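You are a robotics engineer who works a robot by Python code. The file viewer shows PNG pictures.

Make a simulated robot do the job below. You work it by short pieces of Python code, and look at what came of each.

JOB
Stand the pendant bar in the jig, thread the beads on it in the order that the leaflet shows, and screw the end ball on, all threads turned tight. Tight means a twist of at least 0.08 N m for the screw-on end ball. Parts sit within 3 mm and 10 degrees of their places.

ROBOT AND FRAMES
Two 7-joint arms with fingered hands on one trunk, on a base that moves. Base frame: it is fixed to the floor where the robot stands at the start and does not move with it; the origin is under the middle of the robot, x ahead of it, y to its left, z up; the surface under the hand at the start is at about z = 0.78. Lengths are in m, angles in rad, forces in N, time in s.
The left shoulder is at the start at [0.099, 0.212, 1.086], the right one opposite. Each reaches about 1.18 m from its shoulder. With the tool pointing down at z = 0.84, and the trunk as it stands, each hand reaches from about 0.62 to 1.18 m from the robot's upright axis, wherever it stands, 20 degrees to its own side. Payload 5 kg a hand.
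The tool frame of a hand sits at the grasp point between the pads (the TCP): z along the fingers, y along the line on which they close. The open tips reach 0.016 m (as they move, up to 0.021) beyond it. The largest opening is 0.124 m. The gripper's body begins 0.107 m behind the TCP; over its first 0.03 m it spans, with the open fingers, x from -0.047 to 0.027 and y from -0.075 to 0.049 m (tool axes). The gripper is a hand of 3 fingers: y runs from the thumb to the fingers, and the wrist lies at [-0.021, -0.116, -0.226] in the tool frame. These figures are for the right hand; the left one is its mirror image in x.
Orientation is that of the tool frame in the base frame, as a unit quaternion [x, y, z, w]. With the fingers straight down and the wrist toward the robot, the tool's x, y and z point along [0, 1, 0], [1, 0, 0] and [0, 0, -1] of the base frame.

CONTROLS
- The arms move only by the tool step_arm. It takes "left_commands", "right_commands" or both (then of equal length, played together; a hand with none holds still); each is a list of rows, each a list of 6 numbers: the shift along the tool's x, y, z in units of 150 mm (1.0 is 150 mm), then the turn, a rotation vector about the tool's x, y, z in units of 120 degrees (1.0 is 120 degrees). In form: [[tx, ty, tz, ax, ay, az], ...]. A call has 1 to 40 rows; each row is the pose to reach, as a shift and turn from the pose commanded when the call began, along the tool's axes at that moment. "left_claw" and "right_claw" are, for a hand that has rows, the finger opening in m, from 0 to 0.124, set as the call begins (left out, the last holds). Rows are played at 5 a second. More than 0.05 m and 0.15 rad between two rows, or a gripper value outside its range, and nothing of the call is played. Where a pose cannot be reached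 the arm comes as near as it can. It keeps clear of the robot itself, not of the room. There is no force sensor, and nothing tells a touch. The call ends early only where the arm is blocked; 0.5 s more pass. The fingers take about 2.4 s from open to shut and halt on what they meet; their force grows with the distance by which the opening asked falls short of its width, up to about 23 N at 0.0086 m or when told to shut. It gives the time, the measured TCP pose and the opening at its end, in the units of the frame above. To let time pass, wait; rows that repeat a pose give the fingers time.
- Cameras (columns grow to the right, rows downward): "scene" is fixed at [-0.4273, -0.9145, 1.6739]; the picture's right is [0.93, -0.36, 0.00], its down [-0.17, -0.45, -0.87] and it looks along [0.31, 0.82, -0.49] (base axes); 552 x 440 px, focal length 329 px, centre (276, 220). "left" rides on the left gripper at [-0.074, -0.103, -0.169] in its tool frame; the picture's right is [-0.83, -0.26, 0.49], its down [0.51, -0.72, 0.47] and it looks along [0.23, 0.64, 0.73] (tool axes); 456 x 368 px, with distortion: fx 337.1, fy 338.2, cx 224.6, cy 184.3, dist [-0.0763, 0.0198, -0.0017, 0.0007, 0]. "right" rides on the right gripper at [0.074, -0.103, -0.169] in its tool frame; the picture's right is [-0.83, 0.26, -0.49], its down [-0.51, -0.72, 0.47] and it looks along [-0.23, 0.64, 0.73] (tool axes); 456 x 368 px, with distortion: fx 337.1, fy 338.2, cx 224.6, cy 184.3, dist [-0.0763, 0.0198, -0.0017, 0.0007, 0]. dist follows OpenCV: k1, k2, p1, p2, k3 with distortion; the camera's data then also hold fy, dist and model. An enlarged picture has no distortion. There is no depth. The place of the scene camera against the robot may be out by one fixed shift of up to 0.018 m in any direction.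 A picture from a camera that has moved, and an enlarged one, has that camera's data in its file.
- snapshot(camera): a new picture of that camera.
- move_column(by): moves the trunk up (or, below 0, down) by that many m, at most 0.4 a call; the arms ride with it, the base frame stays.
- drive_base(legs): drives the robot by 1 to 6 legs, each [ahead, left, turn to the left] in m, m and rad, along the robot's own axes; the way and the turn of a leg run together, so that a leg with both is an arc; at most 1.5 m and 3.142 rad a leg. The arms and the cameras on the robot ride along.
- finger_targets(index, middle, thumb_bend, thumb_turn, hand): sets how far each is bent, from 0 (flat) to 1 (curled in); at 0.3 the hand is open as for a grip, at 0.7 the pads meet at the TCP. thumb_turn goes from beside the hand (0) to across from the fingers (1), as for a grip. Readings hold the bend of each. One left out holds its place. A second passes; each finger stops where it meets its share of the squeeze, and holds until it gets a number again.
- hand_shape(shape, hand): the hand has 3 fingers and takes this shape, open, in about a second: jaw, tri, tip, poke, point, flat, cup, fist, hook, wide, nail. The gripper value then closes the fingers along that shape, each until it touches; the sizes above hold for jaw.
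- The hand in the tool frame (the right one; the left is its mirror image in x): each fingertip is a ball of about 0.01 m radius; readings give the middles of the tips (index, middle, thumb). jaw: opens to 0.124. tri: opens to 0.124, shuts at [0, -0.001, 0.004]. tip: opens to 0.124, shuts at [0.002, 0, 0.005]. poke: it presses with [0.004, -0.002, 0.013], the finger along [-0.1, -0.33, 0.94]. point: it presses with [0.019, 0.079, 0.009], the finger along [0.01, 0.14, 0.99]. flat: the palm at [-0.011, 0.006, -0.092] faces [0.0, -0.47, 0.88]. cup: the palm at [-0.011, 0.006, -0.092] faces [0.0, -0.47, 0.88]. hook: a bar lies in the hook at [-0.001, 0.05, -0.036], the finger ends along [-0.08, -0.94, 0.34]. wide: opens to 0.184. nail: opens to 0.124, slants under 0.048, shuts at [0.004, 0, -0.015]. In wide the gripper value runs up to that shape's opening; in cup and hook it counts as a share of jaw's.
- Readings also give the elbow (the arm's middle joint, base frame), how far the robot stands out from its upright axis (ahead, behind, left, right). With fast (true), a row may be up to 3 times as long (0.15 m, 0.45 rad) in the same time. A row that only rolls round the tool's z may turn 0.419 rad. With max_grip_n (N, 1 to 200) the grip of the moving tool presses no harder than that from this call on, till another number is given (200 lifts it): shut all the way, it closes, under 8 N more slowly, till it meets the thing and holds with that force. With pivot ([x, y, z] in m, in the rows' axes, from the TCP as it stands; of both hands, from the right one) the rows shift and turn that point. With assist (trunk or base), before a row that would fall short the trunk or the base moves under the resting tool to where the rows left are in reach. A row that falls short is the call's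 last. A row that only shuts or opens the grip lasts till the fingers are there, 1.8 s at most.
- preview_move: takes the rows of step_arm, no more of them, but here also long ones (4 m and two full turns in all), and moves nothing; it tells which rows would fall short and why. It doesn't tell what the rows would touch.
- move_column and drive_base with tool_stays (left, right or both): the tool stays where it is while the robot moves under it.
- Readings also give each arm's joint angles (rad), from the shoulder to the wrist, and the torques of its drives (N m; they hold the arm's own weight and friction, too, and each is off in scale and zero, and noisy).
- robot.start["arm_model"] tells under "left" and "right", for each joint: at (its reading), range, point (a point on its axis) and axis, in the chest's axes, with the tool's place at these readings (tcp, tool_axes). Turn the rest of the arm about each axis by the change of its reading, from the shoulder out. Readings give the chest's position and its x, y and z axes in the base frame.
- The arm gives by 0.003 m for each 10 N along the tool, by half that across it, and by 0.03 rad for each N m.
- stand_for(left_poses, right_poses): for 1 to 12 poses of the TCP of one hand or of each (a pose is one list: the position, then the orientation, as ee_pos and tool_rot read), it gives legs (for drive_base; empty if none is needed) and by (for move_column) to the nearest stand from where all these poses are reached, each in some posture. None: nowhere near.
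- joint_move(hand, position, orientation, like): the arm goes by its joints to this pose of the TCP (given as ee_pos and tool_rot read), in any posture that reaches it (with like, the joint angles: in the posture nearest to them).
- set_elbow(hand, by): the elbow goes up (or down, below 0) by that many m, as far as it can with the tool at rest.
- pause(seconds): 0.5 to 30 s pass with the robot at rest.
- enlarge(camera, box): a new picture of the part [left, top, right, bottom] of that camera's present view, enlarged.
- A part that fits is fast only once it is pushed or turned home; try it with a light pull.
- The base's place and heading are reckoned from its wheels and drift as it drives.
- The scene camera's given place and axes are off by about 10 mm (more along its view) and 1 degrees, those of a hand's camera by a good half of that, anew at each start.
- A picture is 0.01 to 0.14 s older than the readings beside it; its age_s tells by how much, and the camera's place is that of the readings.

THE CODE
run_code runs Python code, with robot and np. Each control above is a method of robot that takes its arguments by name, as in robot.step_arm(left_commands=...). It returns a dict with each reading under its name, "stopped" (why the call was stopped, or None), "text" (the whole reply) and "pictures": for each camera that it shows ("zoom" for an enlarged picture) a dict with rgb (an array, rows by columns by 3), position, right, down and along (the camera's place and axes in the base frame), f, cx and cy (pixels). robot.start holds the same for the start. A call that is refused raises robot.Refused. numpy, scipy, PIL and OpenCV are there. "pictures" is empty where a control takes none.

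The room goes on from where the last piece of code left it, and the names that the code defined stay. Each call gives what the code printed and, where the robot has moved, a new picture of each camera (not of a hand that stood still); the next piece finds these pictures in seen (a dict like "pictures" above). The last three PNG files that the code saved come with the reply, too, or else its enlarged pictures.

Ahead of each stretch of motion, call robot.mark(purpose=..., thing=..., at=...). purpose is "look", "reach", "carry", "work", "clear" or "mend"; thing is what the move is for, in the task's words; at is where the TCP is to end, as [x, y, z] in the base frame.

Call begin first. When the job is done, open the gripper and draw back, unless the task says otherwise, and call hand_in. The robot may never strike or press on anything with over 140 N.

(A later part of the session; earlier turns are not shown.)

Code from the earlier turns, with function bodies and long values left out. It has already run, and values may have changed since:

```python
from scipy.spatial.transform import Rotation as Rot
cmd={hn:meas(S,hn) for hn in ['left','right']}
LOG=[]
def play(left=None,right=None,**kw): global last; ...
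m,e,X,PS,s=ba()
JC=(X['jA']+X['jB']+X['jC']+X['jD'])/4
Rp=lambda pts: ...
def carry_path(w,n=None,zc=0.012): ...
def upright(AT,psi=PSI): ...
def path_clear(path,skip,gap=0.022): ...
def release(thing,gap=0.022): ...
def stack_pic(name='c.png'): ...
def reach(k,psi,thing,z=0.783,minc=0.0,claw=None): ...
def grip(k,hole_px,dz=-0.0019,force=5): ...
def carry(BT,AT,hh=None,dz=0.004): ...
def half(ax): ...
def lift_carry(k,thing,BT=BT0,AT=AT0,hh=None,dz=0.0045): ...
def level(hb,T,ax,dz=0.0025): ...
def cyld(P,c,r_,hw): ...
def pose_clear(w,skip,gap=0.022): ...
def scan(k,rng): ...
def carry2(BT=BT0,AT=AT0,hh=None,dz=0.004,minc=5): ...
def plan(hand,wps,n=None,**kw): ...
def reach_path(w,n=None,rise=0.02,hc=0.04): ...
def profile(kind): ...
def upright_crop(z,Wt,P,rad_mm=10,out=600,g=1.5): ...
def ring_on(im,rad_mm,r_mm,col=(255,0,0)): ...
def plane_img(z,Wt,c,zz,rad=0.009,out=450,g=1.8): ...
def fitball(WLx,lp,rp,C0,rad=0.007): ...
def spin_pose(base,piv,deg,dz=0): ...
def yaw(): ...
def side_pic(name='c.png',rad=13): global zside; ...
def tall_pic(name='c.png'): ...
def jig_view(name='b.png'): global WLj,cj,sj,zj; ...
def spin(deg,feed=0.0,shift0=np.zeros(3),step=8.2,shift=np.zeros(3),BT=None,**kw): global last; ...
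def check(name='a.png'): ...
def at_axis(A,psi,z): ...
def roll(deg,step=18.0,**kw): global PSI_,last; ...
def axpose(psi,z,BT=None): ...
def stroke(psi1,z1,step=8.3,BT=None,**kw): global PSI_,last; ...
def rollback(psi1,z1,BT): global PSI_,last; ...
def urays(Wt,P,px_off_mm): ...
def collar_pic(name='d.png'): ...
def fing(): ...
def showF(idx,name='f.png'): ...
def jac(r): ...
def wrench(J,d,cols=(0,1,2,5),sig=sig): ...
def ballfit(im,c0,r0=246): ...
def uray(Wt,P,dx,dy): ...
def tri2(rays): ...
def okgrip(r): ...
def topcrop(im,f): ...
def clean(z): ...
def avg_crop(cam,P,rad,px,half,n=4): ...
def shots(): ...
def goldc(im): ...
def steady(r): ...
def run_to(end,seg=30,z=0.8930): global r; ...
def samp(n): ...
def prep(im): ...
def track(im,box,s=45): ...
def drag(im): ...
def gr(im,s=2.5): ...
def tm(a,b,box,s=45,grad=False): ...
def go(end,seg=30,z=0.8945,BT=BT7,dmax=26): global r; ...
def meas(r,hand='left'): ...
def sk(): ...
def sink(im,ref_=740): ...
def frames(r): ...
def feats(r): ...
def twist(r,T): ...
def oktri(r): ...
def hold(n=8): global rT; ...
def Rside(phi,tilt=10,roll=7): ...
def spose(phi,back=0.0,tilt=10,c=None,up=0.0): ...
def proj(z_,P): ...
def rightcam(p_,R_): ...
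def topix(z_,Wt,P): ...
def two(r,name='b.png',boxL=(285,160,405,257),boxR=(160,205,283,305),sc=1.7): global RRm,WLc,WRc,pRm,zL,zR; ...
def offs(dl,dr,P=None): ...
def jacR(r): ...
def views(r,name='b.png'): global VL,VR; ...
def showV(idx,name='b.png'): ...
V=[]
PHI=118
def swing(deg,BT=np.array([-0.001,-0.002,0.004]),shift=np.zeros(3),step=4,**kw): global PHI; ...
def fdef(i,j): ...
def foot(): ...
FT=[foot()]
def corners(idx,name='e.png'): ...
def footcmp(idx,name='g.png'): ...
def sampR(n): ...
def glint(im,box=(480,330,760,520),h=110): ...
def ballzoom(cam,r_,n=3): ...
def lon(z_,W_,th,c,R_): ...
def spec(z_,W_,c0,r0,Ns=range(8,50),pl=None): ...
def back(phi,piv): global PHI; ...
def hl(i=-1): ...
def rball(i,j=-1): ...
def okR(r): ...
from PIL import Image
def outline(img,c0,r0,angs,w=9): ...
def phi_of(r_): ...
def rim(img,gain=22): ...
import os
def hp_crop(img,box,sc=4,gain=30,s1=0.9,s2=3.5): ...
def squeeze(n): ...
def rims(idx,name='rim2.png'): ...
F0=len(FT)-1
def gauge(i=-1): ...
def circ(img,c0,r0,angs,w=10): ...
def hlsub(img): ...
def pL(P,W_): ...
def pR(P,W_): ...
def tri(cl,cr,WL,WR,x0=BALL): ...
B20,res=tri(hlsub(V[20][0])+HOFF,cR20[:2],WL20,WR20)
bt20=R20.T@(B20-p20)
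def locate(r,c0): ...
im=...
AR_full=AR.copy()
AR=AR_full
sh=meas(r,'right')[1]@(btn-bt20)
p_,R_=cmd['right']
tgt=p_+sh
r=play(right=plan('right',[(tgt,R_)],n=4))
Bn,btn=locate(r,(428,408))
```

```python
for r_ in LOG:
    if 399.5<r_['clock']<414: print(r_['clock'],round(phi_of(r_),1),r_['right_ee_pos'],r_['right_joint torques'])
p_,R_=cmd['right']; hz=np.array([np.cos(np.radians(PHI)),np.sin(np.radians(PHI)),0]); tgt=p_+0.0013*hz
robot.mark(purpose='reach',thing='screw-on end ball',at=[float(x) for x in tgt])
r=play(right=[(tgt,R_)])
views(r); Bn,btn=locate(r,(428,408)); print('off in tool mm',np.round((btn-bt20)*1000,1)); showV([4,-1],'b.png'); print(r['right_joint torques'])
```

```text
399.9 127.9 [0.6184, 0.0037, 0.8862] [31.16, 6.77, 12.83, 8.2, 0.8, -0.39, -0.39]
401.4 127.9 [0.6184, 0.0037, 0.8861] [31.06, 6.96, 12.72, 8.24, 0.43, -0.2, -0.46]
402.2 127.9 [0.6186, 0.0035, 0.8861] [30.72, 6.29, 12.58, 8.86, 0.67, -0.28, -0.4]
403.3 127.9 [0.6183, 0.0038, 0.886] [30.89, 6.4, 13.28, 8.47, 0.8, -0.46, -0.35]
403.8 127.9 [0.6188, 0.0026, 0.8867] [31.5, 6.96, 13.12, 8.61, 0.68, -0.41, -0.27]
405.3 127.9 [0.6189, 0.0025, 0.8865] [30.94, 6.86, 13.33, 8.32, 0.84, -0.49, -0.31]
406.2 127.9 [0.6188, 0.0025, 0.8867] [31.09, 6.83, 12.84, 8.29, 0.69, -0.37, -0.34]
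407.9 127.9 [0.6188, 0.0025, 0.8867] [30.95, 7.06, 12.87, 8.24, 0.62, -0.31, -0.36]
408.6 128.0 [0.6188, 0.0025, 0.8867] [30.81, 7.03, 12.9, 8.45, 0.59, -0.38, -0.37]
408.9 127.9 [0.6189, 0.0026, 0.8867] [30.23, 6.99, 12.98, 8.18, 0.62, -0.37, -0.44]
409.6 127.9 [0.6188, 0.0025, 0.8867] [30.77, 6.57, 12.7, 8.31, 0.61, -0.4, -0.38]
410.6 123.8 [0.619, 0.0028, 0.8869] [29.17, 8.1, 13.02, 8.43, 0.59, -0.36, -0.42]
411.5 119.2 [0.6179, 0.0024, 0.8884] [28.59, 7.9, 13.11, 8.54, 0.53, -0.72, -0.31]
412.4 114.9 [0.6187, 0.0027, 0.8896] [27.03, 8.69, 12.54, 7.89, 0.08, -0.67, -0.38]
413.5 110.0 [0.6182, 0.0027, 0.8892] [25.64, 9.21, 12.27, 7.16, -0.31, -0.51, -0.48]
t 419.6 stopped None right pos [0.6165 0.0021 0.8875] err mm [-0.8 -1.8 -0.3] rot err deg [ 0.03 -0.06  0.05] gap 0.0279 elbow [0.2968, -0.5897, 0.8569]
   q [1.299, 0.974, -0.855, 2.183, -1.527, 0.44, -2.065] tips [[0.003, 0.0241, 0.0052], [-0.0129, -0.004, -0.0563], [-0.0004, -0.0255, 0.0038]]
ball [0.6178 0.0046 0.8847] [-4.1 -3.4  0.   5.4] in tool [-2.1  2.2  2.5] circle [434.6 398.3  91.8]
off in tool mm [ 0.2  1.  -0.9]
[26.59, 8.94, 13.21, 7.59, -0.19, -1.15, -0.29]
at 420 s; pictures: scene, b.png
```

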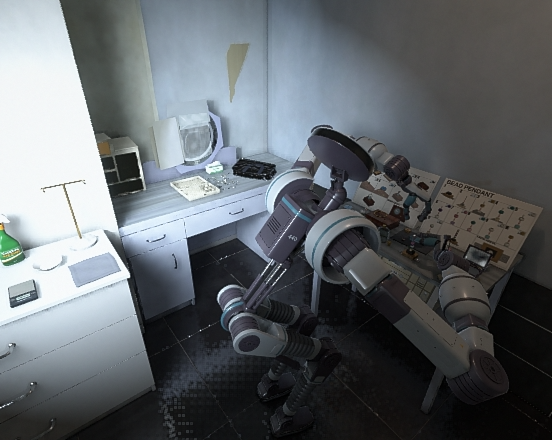

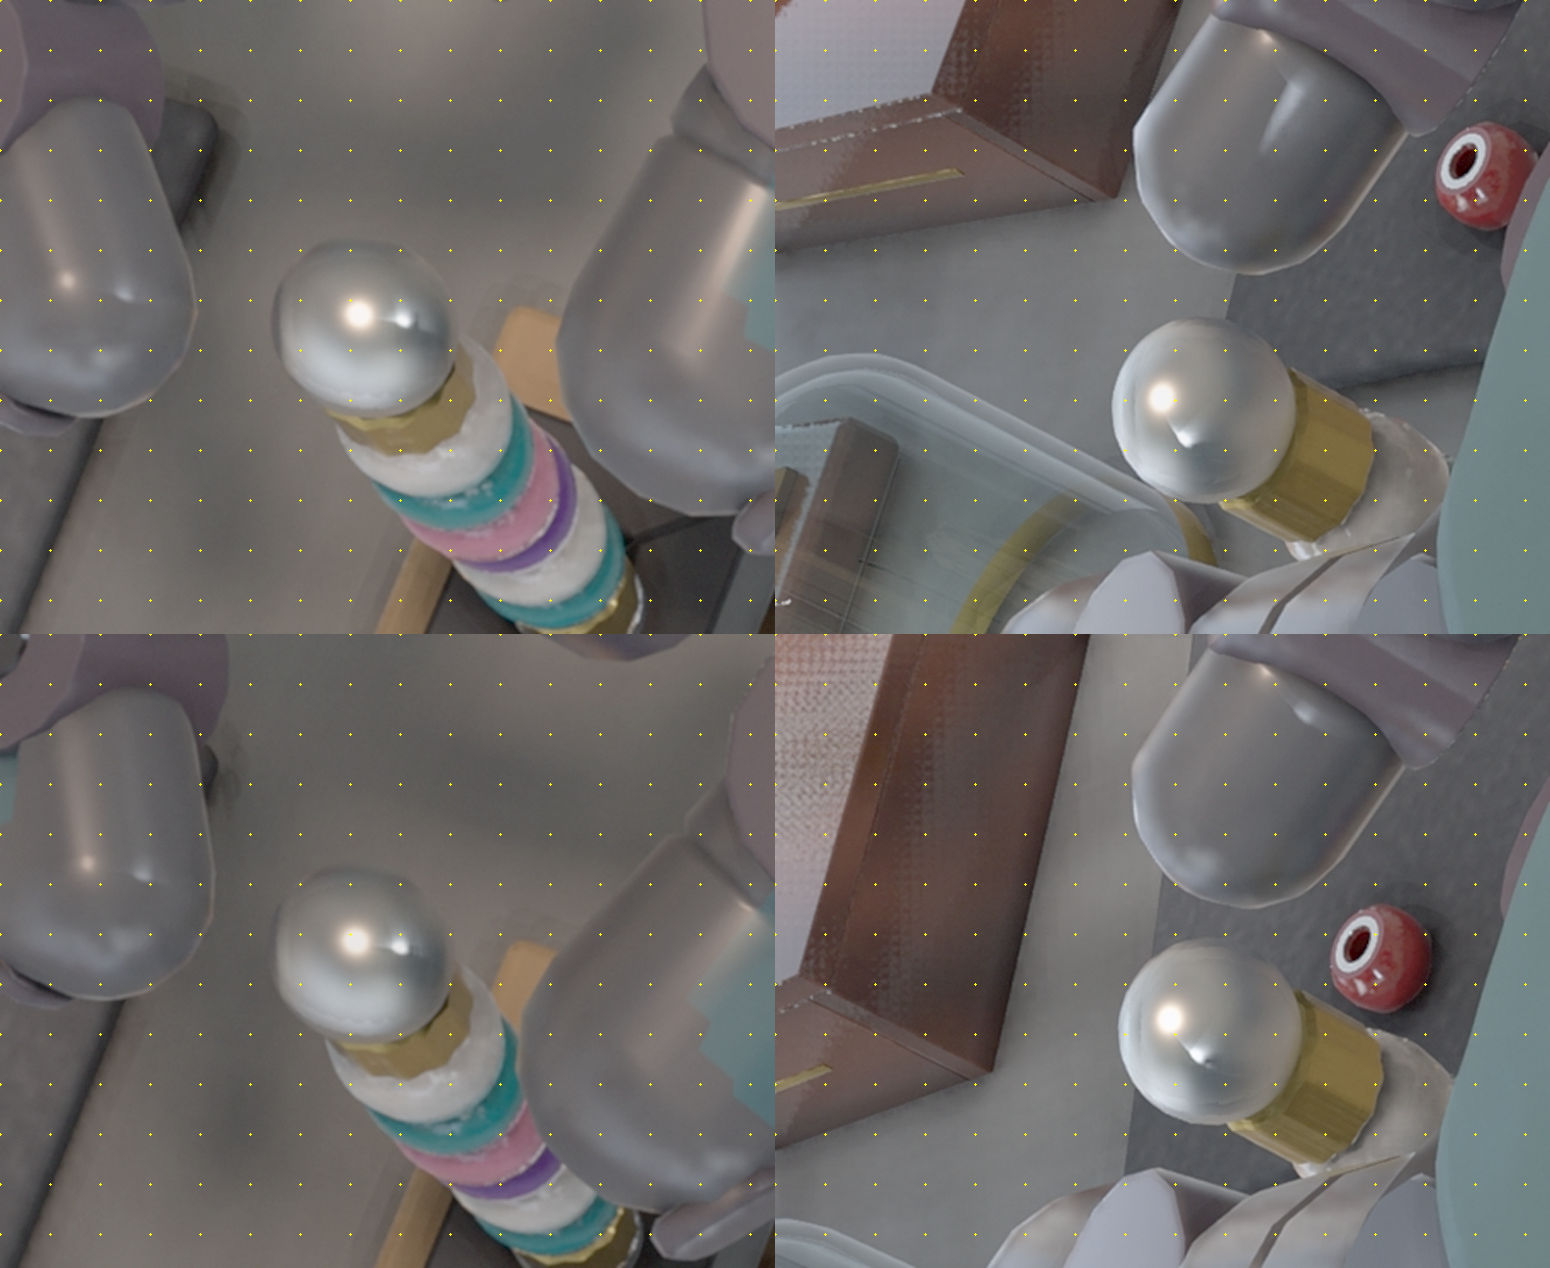

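```python
robot.mark(purpose='work',thing='screw-on end ball',at=[float(x) for x in cmd['right'][0]])
I3=len(V)-1; FT.append(foot()); F3=len(FT)-1
def squeeze(n):
    r=play(right=[cmd['right']],right_claw=0.0,max_grip_n=n); views(r)
    print('   N',n,'hl',np.round(hlsub(V[-1][0]),1),'ball in hand',rball(22),'gauge',gauge(),r['right_joint torques']); return r
def okS(r):
    t_=np.array(r['right_fingertips']); return t_[0,1]-t_[2,1]>0.0235 and r['stopped'] is None and np.linalg.norm(hlsub(V[-1][0])-[360,310])<40
r=squeeze(4)
if okS(r): r=squeeze(6.5)
if okS(r):
    r=swing(-6); FT.append(foot()); print('   hl',np.round(hlsub(V[-1][0]),1),'ball in hand',rball(22),'gauge',gauge())
rims(range(I3,len(V))); showV([22,I3+2,-1],'b.png')
```

```text
t 420.9 stopped None right pos [0.6166 0.002  0.8874] err mm [-0.7 -1.9 -0.4] rot err deg [ 0.03 -0.06  0.05] gap 0.0098 elbow [0.299, -0.5887, 0.8583]
   q [1.299, 0.974, -0.855, 2.182, -1.527, 0.442, -2.065] tips [[0.0031, 0.0115, 0.0048], [-0.0129, -0.0045, -0.0602], [-0.0003, -0.0187, 0.0036]]
   N 4 hl [397.6 322.5] ball in hand [-0.2 16.4  0.9] gauge 0.07 [25.94, 9.58, 13.23, 7.6, -0.04, -1.11, -0.37]
t 421.6 stopped None right pos [0.6165 0.002  0.8877] err mm [-0.8 -1.9 -0.1] rot err deg [ 0.03 -0.06  0.05] gap 0.004 elbow [0.299, -0.5887, 0.8583]
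   q [1.299, 0.974, -0.855, 2.183, -1.527, 0.442, -2.065] tips [[0.004, 0.0105, 0.006], [-0.013, -0.0038, -0.0676], [-0.0001, -0.0171, 0.004]]
   N 6.5 hl [388.1 330. ] ball in hand [-2.6 11.3  0.8] gauge 4.67 [26.14, 9.82, 12.78, 7.47, -0.23, -0.98, -0.36]
t 422.7 stopped None right pos [0.6175 0.0008 0.8887] err mm [ 0.5 -2.8  0.9] rot err deg [-0.05 -0.04  0.26] gap 0.0044 elbow [0.2887, -0.6006, 0.8614]
   q [1.279, 0.995, -0.862, 2.243, -1.859, 0.393, -1.733] tips [[0.004, 0.0105, 0.006], [-0.0131, -0.0032, -0.0707], [-0.0001, -0.0171, 0.004]]
   torques [24.0, 9.56, 12.58, 7.3, -0.54, -0.9, -0.36] phi 100.0
   hl [391.4 316.9] ball in hand [-1.8 13.2  0.8] gauge 4.66
at 423 s; pictures: scene, right, rim2.png, b.png
```

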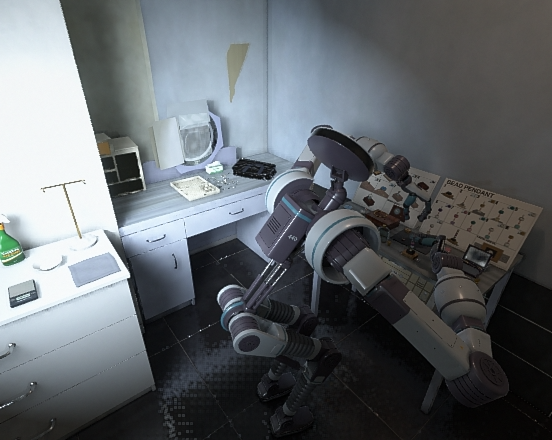

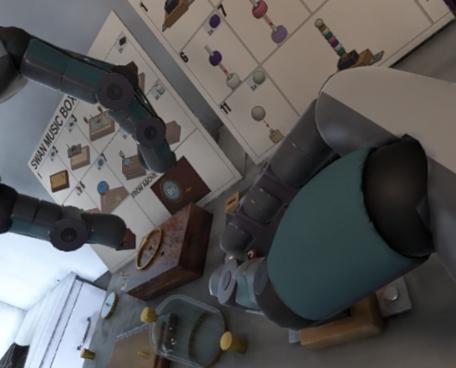

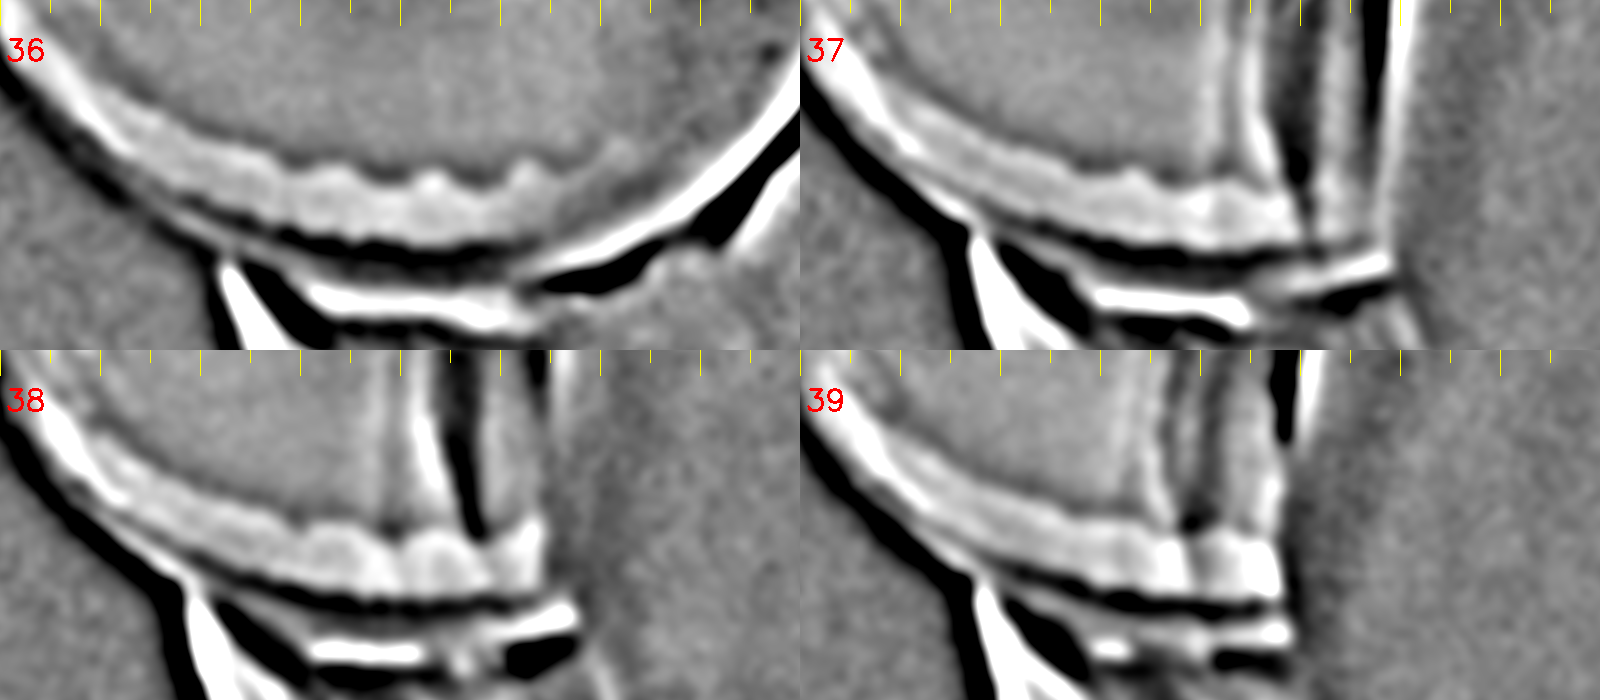

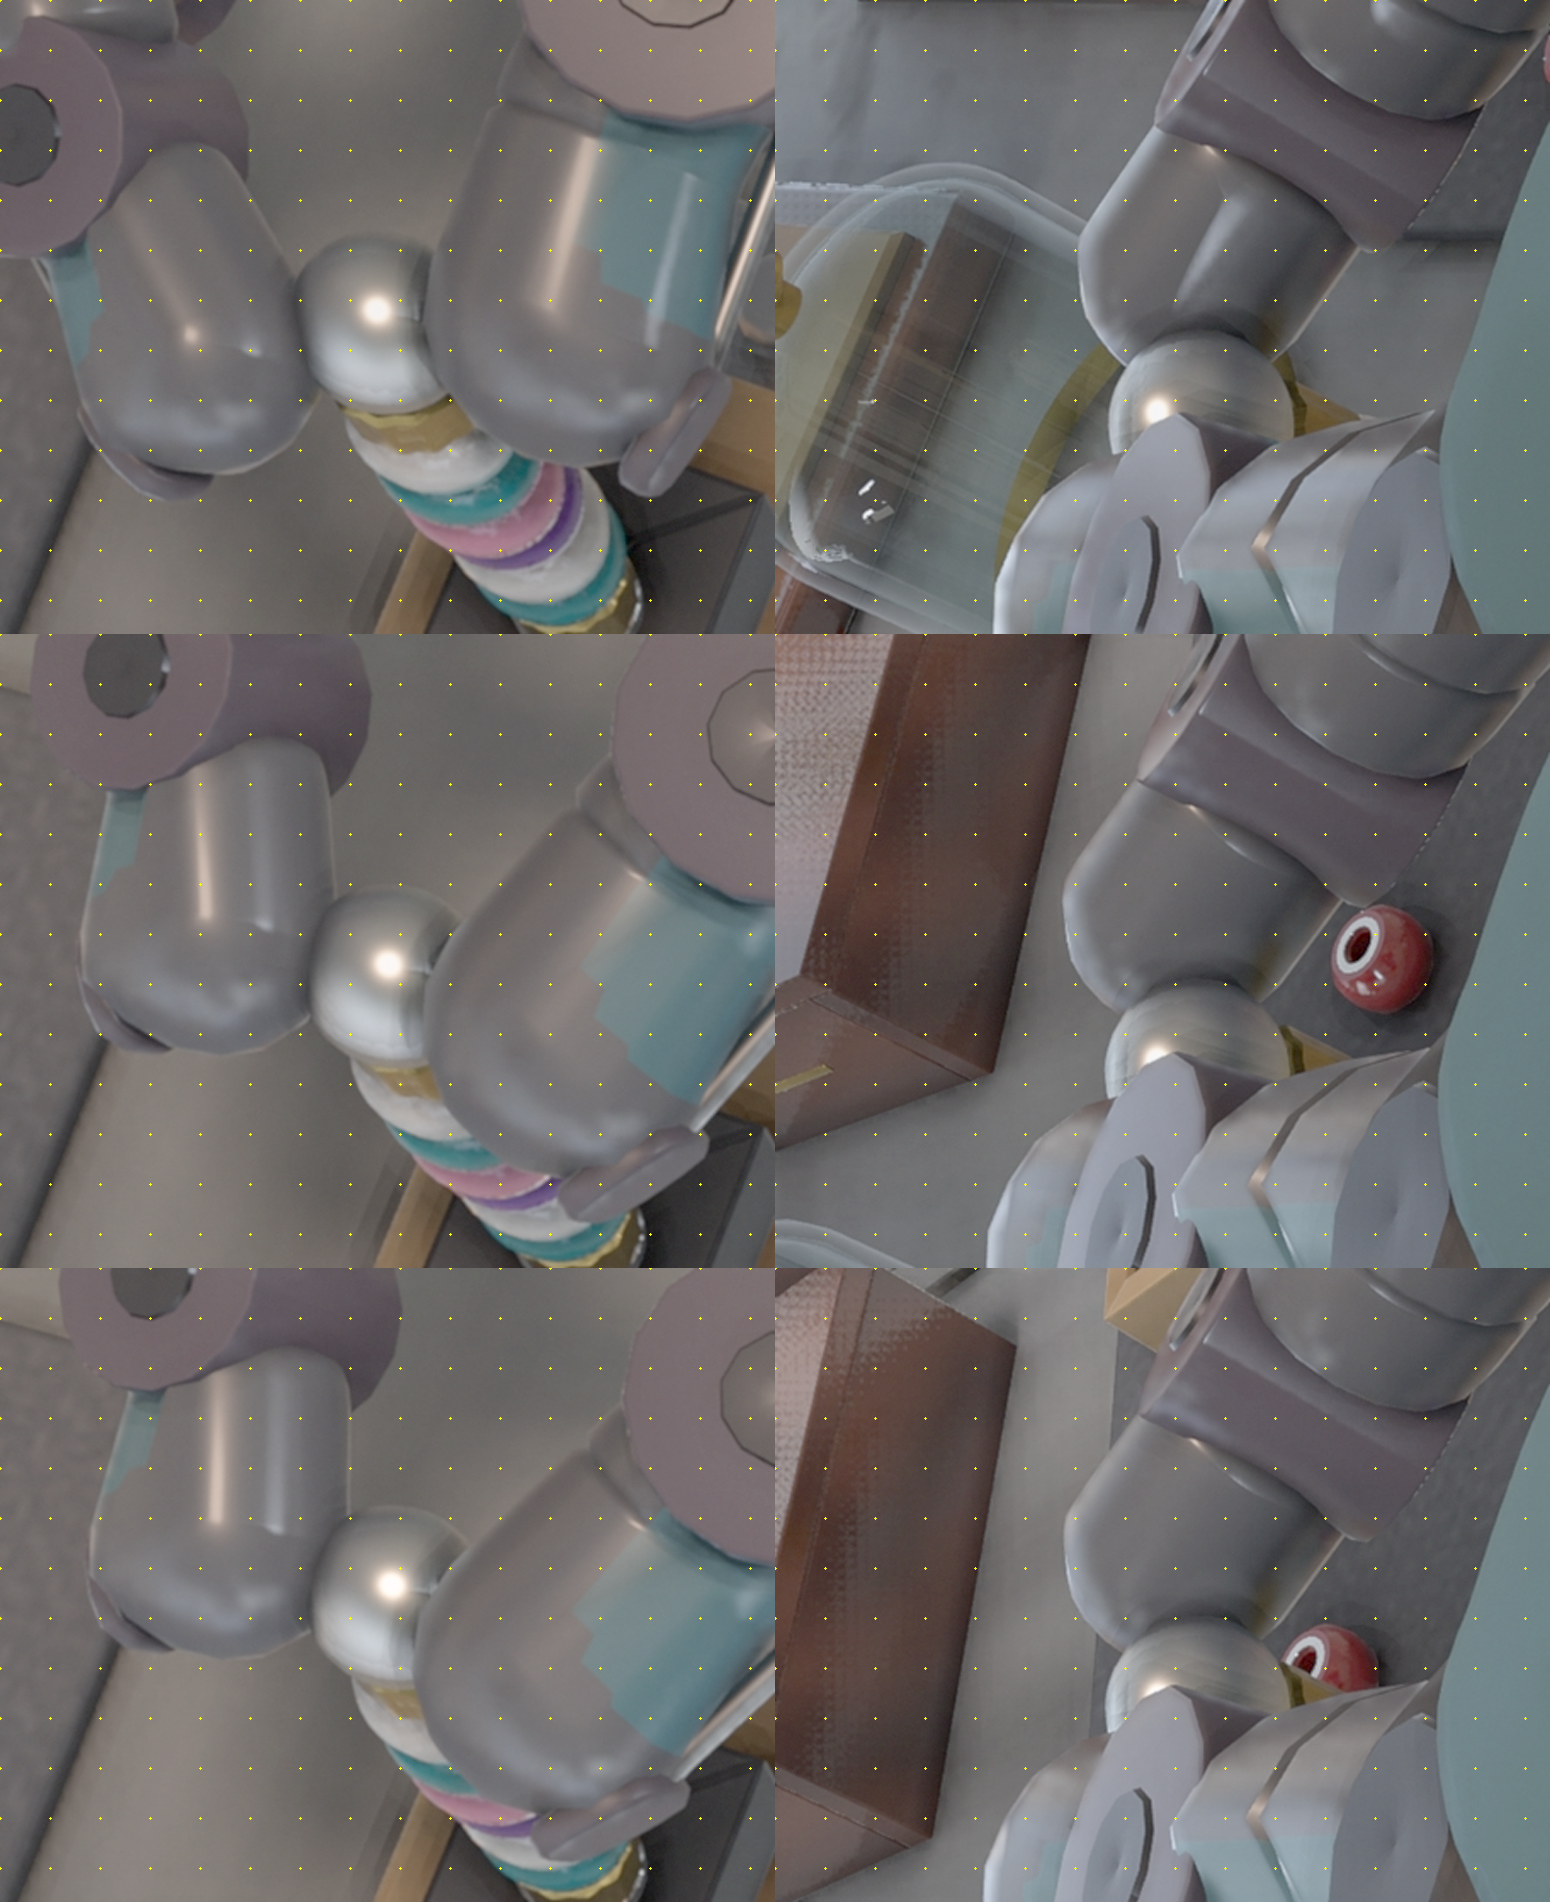

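```python
I4=len(V)-1
robot.mark(purpose='work',thing='screw-on end ball',at=[float(x) for x in cmd['right'][0]])
for n_ in (9,12,15,17):
    r=squeeze(n_)
    if not okS(r) or gauge()>6.8 or np.linalg.norm(rball(I4)[:2])>10: print('stop'); break
showV([I4,-1],'b.png'); rims(range(I4,len(V)))
```

```text
t 423.2 stopped None right pos [0.6175 0.001  0.8888] err mm [ 0.5 -2.6  1. ] rot err deg [-0.05 -0.04  0.26] gap 0.0075 elbow [0.2887, -0.6006, 0.8614]
   q [1.279, 0.995, -0.862, 2.243, -1.859, 0.393, -1.735] tips [[0.0027, 0.0126, 0.0053], [-0.0129, -0.0037, -0.0674], [-0.0005, -0.0164, 0.0032]]
   N 9 hl [390.2 309.2] ball in hand [6.  9.9 0.9] gauge 1.94 [24.46, 9.53, 12.36, 7.33, -0.39, -1.04, -0.43]
stop
at 423 s; pictures: scene, right, b.png, rim2.png
```

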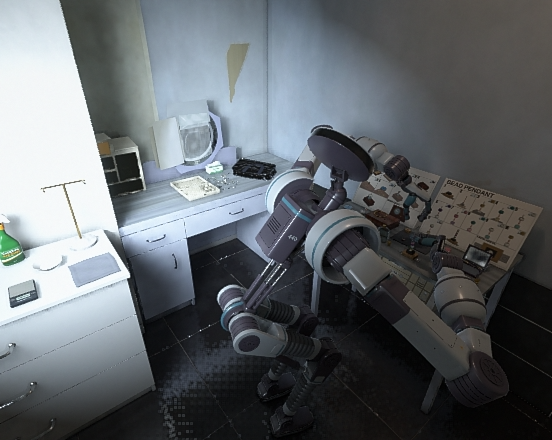

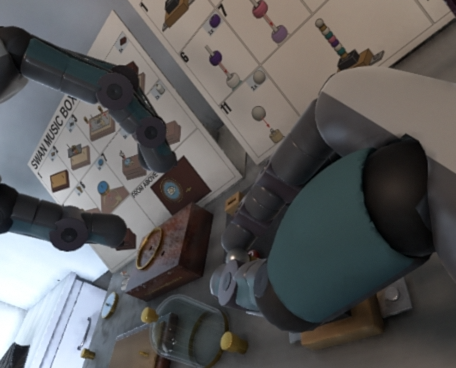

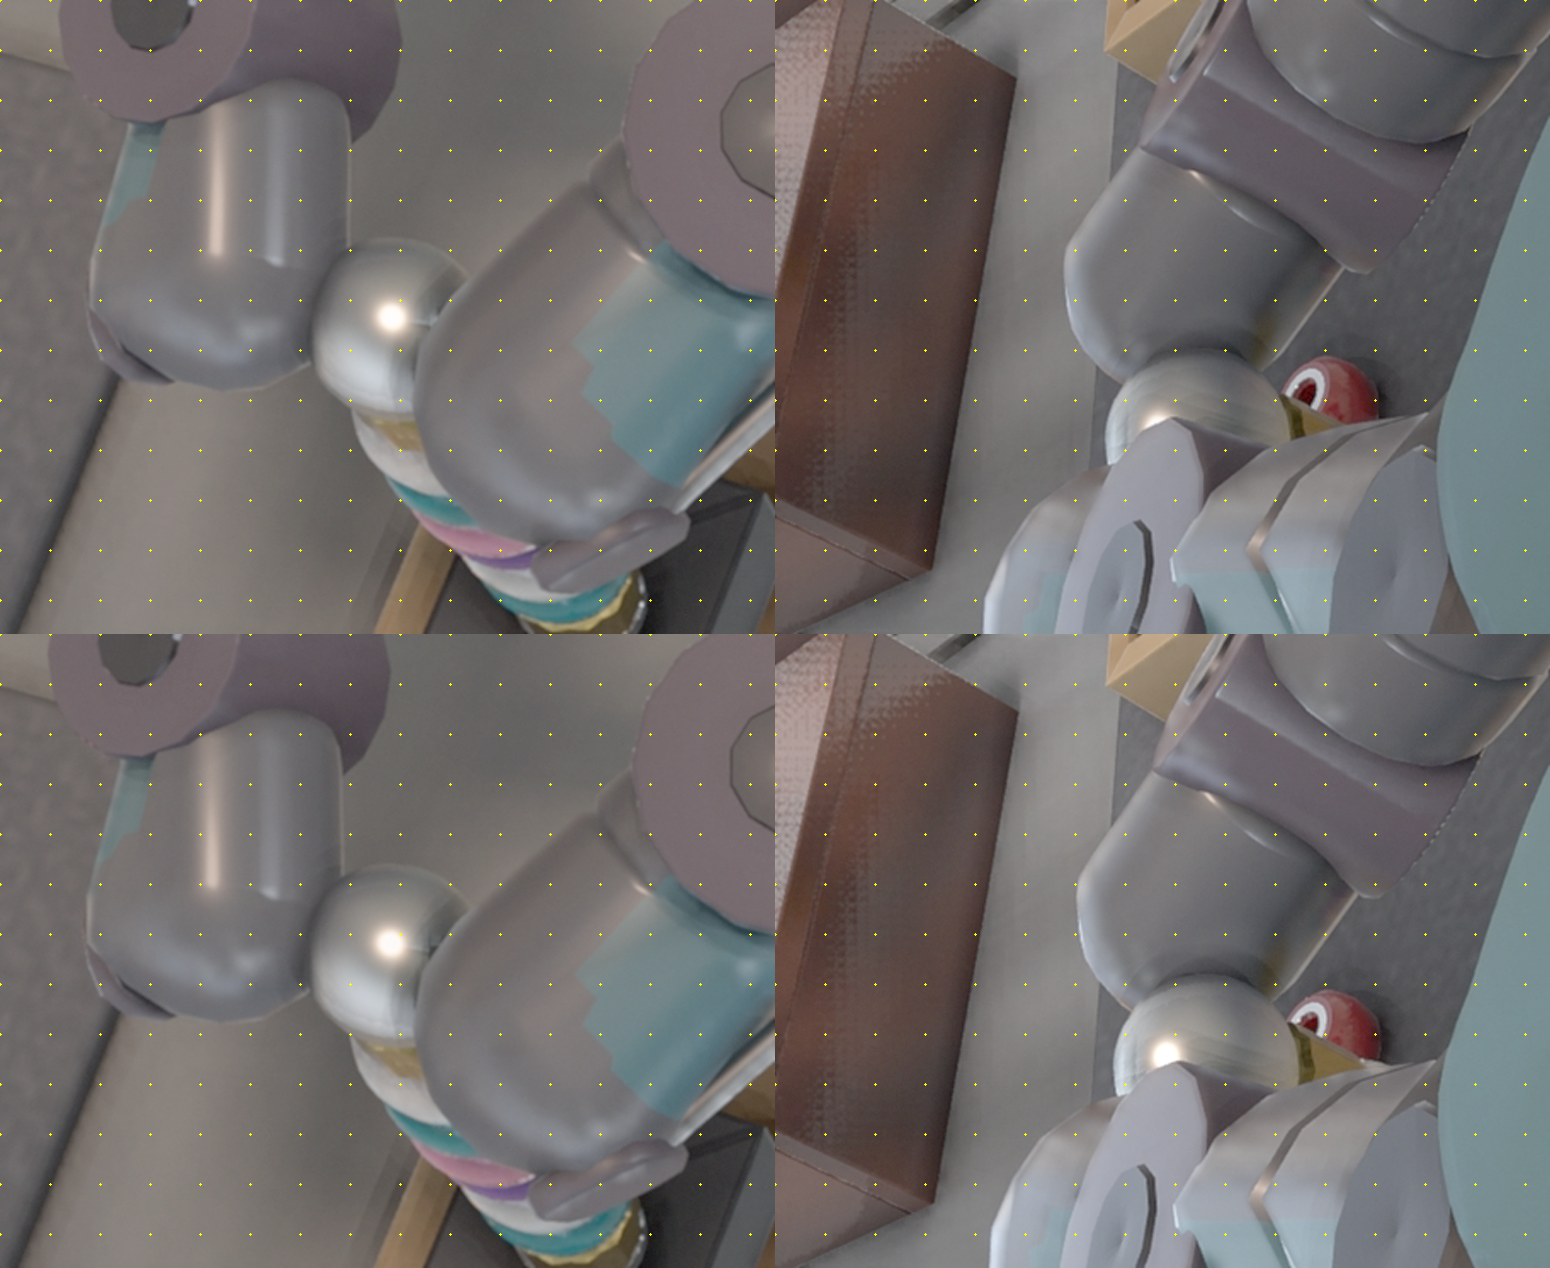

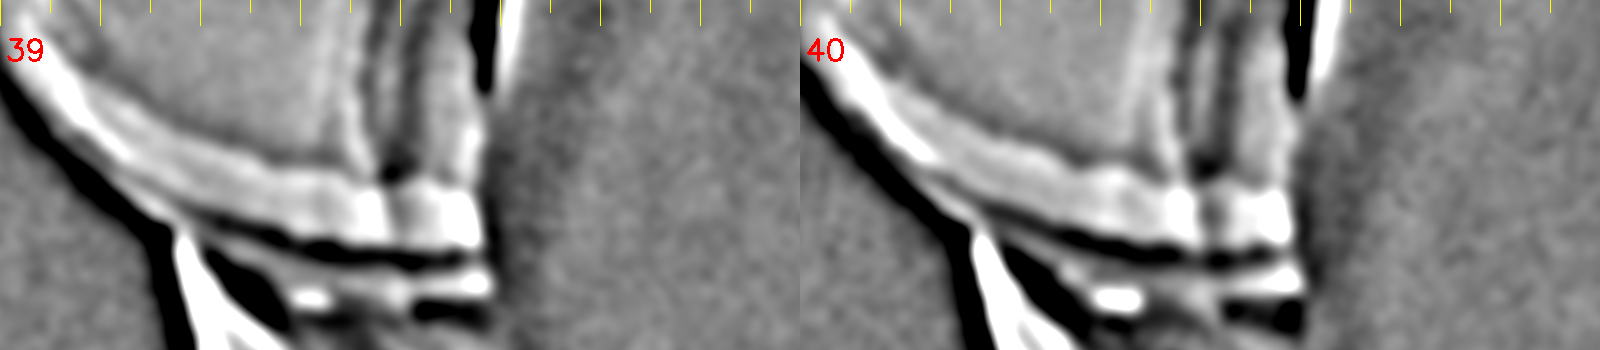

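```python
views(r); print('gauge',gauge(),np.round(hlsub(V[-1][0]),1))
r=robot.pause(seconds=0.5); views(r); print('gauge',gauge(),np.round(hlsub(V[-1][0]),1),r['right_fingertips'],r['right_finger_gap'],r['clock'])
# finger geometry in the top view: knuckle and tip
for i in (37,38,39,40,len(V)-1): print(i,fdef(21,i), tm(V[37][1],V[i][1],(300,250,380,370),40,True).round(1), tm(V[37][1],V[i][1],(400,40,640,160),40,True).round(1))
```

```text
gauge 1.94 [390.2 309.2]
gauge 2.79 [387.3 312.3] [[0.0027, 0.0126, 0.0053], [-0.0126, -0.0039, -0.0672], [0.0006, -0.0174, 0.0042]] 0.0061 423.7
37 [array([-5.4, 14.8,  0.7]), array([-5.7, 14. ,  0.8])] [ 0. -0.  1.] [ 0. -0.  1.]
38 [array([-25.2,  36.5,   0.6]), array([-3.1, -3. ,  0.9])] [-12.    6.2   1. ] [-17.3  23.8   0.8]
39 [array([-22.3,  37.1,   0.7]), array([-5.2, -4.1,  0.9])] [-11.2   8.3   0.9] [-14.4  23.1   0.8]
40 [array([-7.4, 26.4,  0.7]), array([-1.8,  8.7,  0.9])] [0.9 0.7 0.9] [-1.3 11.3  0.7]
42 [array([-7.4, 26.2,  0.7]), array([-3.1, -0.6,  0.9])] [ 1.1 -0.1  0.9] [-1.1 11.   0.7]
at 424 s; pictures: scene, 1195_zoom.png, 1197_zoom.png, 1198_zoom.png
```

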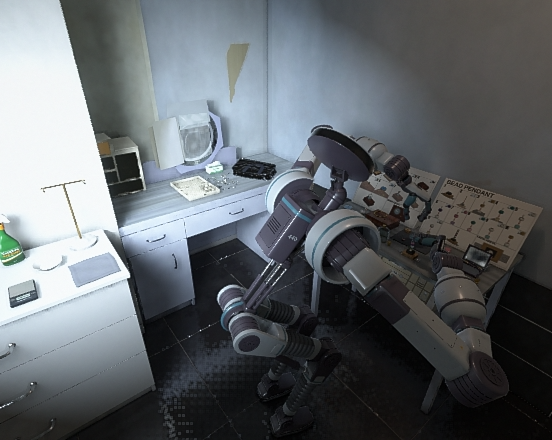

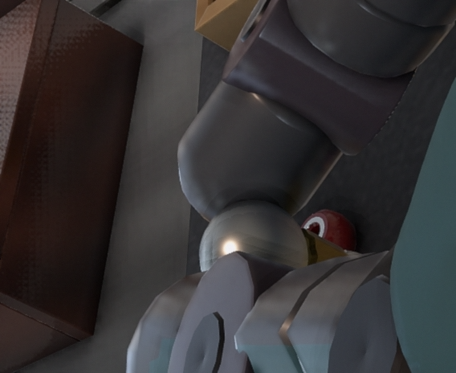

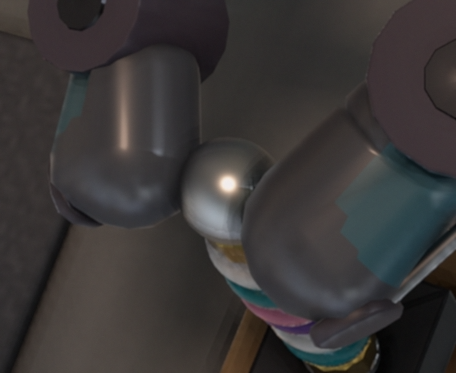

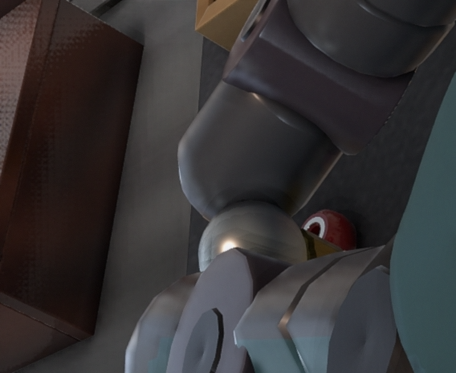

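```python
def yawL(r_):
    R_=Rot.from_quat(r_['left_tool_rot']).as_matrix(); return np.degrees(np.arctan2(R_[1,1],R_[0,1]))
for r_ in LOG:
    if 215<r_['clock']<352:
        t_=np.round(np.array(r_['left_fingertips'])*1000).astype(int)
        print(r_['clock'],r_['left_shape'],'yaw',round(yawL(r_)),'z',r_['left_ee_pos'][2],t_[0].tolist(),t_[1].tolist(),t_[2].tolist(),r_['left_joint torques'][3:])
```

```text
216.8 tip yaw -2 z 0.8895 [0, 26, 6] [14, -4, -58] [0, -27, 4] [-1.35, -1.25, -0.01, 0.15]
217.9 tip yaw -2 z 0.8919 [-2, 17, 4] [14, -4, -58] [0, -18, 3] [-1.05, -1.22, 0.15, 0.27]
219.2 tip yaw -2 z 0.8952 [-4, 9, 4] [13, -4, -63] [0, -11, 2] [-0.94, -1.18, 0.07, 0.32]
220.7 tip yaw -2 z 0.8919 [-2, 22, 5] [13, -5, -57] [0, -23, 2] [-1.02, -1.16, 0.03, 0.3]
222.0 tip yaw -2 z 0.8917 [-3, 13, 4] [14, -5, -61] [0, -18, 4] [-2.34, -1.43, 0.14, 0.28]
226.6 tip yaw -40 z 0.8868 [-4, 4, 4] [13, -2, -71] [0, -9, 3] [-1.27, -0.98, 0.98, 0.3]
228.9 tip yaw -40 z 0.897 [-1, 30, 4] [13, -4, -57] [0, -31, 4] [-1.34, -0.71, 0.97, 0.18]
230.3 tip yaw -40 z 0.897 [-1, 24, 4] [13, -4, -57] [0, -26, 4] [-1.87, -0.85, 0.95, 0.29]
231.8 tip yaw -40 z 0.8969 [-3, 15, 4] [14, -5, -60] [0, -16, 3] [-0.76, -1.01, 1.01, 0.22]
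233.3 tip yaw -40 z 0.8974 [-3, 15, 4] [13, -5, -63] [0, -15, 3] [-1.28, -0.94, 1.0, 0.27]
234.6 tip yaw -40 z 0.8942 [-3, 15, 4] [13, -5, -63] [0, -15, 3] [-0.77, -0.64, 0.72, 0.2]
235.3 tip yaw -40 z 0.8943 [-3, 14, 5] [14, -4, -68] [0, -14, 4] [-1.14, -0.58, 0.69, 0.18]
235.8 tip yaw -40 z 0.8941 [-3, 14, 5] [13, -3, -70] [0, -14, 3] [-0.47, -0.48, 0.69, 0.11]
238.6 tip yaw -52 z 0.8904 [-2, 24, 5] [13, -4, -58] [0, -24, 3] [-0.9, -0.45, 1.2, 0.17]
239.0 tip yaw -52 z 0.8937 [-2, 24, 5] [13, -4, -58] [0, -24, 3] [-1.27, -0.35, 1.22, 0.21]
240.3 tip yaw -52 z 0.8935 [-3, 13, 4] [12, -4, -61] [0, -17, 3] [-1.3, -0.52, 1.34, 0.27]
241.1 tip yaw -52 z 0.8933 [-3, 12, 5] [12, -5, -69] [0, -16, 3] [-0.63, -0.32, 0.71, 0.24]
255.7 tip yaw -119 z 0.8896 [-1, 24, 5] [12, -3, -59] [0, -25, 4] [0.49, 1.09, 0.66, 0.3]
261.9 tip yaw -119 z 0.8948 [-1, 24, 5] [12, -4, -57] [0, -25, 4] [-0.08, 1.09, 0.52, 0.31]
263.4 tip yaw -119 z 0.8953 [-3, 12, 7] [12, -4, -63] [0, -17, 4] [-0.3, 0.99, 0.62, 0.17]
264.1 tip yaw -119 z 0.8949 [-4, 11, 5] [12, -4, -69] [0, -16, 4] [0.93, 0.7, 0.46, 0.14]
281.9 tip yaw 151 z 0.8915 [-1, 25, 5] [14, -4, -57] [0, -26, 4] [-2.13, 0.68, -0.92, 0.3]
291.4 tip yaw 62 z 0.8941 [-3, 12, 6] [13, -4, -61] [0, -18, 4] [-3.44, -0.49, -0.81, 0.19]
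292.1 tip yaw 62 z 0.8938 [-3, 11, 6] [12, -4, -69] [1, -17, 3] [-3.67, -0.54, -0.81, 0.21]
296.5 tip yaw 2 z 0.8915 [-2, 25, 5] [13, -5, -57] [0, -26, 4] [-3.11, -1.21, -0.15, 0.24]
298.4 tip yaw 2 z 0.8931 [-3, 15, 6] [13, -5, -65] [0, -15, 3] [-2.51, -1.34, -0.15, 0.15]
300.4 tip yaw 2 z 0.8955 [-2, 20, 4] [13, -4, -58] [0, -21, 4] [-2.77, -1.16, -0.04, 0.33]
301.7 tip yaw 2 z 0.8955 [-3, 14, 6] [14, -4, -62] [1, -15, 4] [-3.04, -1.21, 0.03, 0.3]
302.6 tip yaw 2 z 0.8952 [-4, 13, 6] [14, -3, -70] [0, -14, 4] [-2.2, -0.85, 0.17, 0.2]
334.3 tip yaw -143 z 0.8941 [0, 25, 4] [13, -4, -58] [0, -26, 4] [-0.56, 1.24, 0.19, 0.33]
348.3 tri yaw 0 z 0.8936 [-12, 28, 5] [13, 25, 4] [1, -26, 3] [-2.44, -1.47, 0.24, 0.19]
350.0 tri yaw 0 z 0.8934 [-12, 9, 5] [14, 10, 4] [0, -18, 2] [-2.2, -1.21, 0.01, 0.22]
351.3 tri yaw 0 z 0.8924 [-12, 8, 4] [13, 8, 4] [0, -15, 3] [-2.03, -1.14, 0.02, 0.22]
351.9 tri yaw 0 z 0.8929 [-12, 9, 5] [12, 9, 4] [0, -13, 2] [-1.78, -1.13, 0.13, 0.27]
at 424 s; pictures: none, as the robot has not moved
```

```python
found={}
def scan(n,o,d=0):
    if isinstance(o,dict):
        if 'left_fingertips' in o and 'clock' in o: found.setdefault(o['clock'],(n,o)); return
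        if d<2:
            for k,v in list(o.items())[:200]: scan(f'{n}[{k}]',v,d+1)
    elif isinstance(o,(list,tuple)) and d<2:
        for k,v in enumerate(o[:2000]): scan(f'{n}[{k}]',v,d+1)
for n,o in list(globals().items()):
    if not n.startswith('__') and n not in('found',): scan(n,o)
for c in sorted(found):
    n,r_=found[c]
    if 215<c<368 and not n.startswith('LOG'):
        t_=np.round(np.array(r_['left_fingertips'])*1000).astype(int)
        print(c,n,r_['left_shape'],'yaw',round(yawL(r_)),'z',r_['left_ee_pos'][2],t_[0].tolist(),t_[1].tolist(),t_[2].tolist(),r_['left_joint torques'][3:])
fs=sorted(os.listdir('.')); print(len(fs),fs[:10],fs[-30:])
```

```text
276.7 r_l tip yaw 151 z 0.8932 [-5, 13, 6] [12, -3, -71] [-1, -16, 2] [-2.29, 0.12, -0.62, 0.2]
305.2 ra tip yaw 2 z 0.8952 [-4, 13, 6] [13, -3, -70] [-1, -15, 3] [-1.85, -0.85, 0.16, 0.21]
308.8 rb tip yaw -8 z 0.8944 [-4, 13, 6] [13, -3, -70] [-3, -14, 4] [-1.8, -0.87, 0.21, 0.23]
313.0 rc tip yaw -18 z 0.8961 [-3, 15, 4] [13, -3, -70] [-2, -14, 5] [-2.21, -1.08, 0.47, 0.21]
316.3 rd tip yaw -28 z 0.8934 [-3, 13, 5] [13, -3, -70] [-1, -15, 4] [-1.97, -0.74, 0.32, 0.12]
323.4 re_ tip yaw -28 z 0.8934 [-4, 15, 5] [13, -3, -70] [0, -14, 3] [-2.25, -0.89, 0.69, 0.26]
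332.6 rL tip yaw -143 z 0.8968 [-3, 13, 5] [13, -3, -70] [-1, -13, 4] [0.96, 0.64, 0.14, 0.22]
342.5 rU tip yaw -143 z 0.8941 [0, 25, 4] [13, -5, -56] [0, -26, 4] [-0.2, 1.2, 0.33, 0.32]
363.2 rT tri yaw -24 z 0.8934 [-13, 8, 4] [13, 6, 3] [-3, -12, 4] [-0.68, -0.7, 0.52, 0.19]
16 ['.link', '.mark', '.new', '.shown', 'a.png', 'b.png', 'c.png', 'd.png', 'e.png', 'f.png'] ['.link', '.mark', '.new', '.shown', 'a.png', 'b.png', 'c.png', 'd.png', 'e.png', 'f.png', 'g.png', 'now.json', 'pics', 'printed.txt', 'rim.png', 'rim2.png']
at 424 s; pictures: none, as the robot has not moved
```

```python
I4=len(V)-1
robot.mark(purpose='work',thing='screw-on end ball',at=[float(x) for x in cmd['right'][0]])
for n_ in (12,15):
    r=squeeze(n_); print('      fingers',fdef(37,-1),'middle',r['right_fingertips'][1][2])
    if not okS(r) or gauge()>6.8 or np.linalg.norm(rball(I4)[:2])>13: print('stop'); break
showV([I4,-1],'b.png'); rims([36,39]+list(range(I4,len(V))))
```

```text
t 424.4 stopped None right pos [0.6175 0.001  0.8889] err mm [ 0.5 -2.6  1.1] rot err deg [-0.05 -0.04  0.26] gap 0.0058 elbow [0.2887, -0.6006, 0.8614]
   q [1.279, 0.995, -0.862, 2.243, -1.859, 0.393, -1.735] tips [[0.0027, 0.0126, 0.0053], [-0.0135, -0.003, -0.0687], [0.0003, -0.0173, 0.0027]]
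   N 12 hl [385.9 310. ] ball in hand [6.1 6.5 0.9] gauge 3.25 [24.13, 10.16, 12.45, 7.68, -0.52, -0.99, -0.37]
      fingers [array([-4.4, 15. ,  0.7]), array([  4.8, -19.4,   0.9])] middle -0.0687
t 424.8 stopped None right pos [0.6175 0.0009 0.8889] err mm [ 0.5 -2.7  1.1] rot err deg [-0.05 -0.04  0.26] gap 0.0058 elbow [0.2887, -0.6006, 0.8614]
   q [1.279, 0.995, -0.862, 2.243, -1.859, 0.393, -1.735] tips [[0.0039, 0.0101, 0.0058], [-0.0131, -0.0025, -0.0691], [0.0003, -0.0173, 0.0027]]
   N 15 hl [389.1 310.5] ball in hand [6.1 8.6 0.8] gauge 3.7 [24.14, 9.91, 12.2, 7.38, -0.47, -1.0, -0.38]
      fingers [array([-10.8,  17.4,   0.8]), array([  4.8, -19.4,   0.9])] middle -0.0691
at 425 s; pictures: scene, b.png, rim2.png
```

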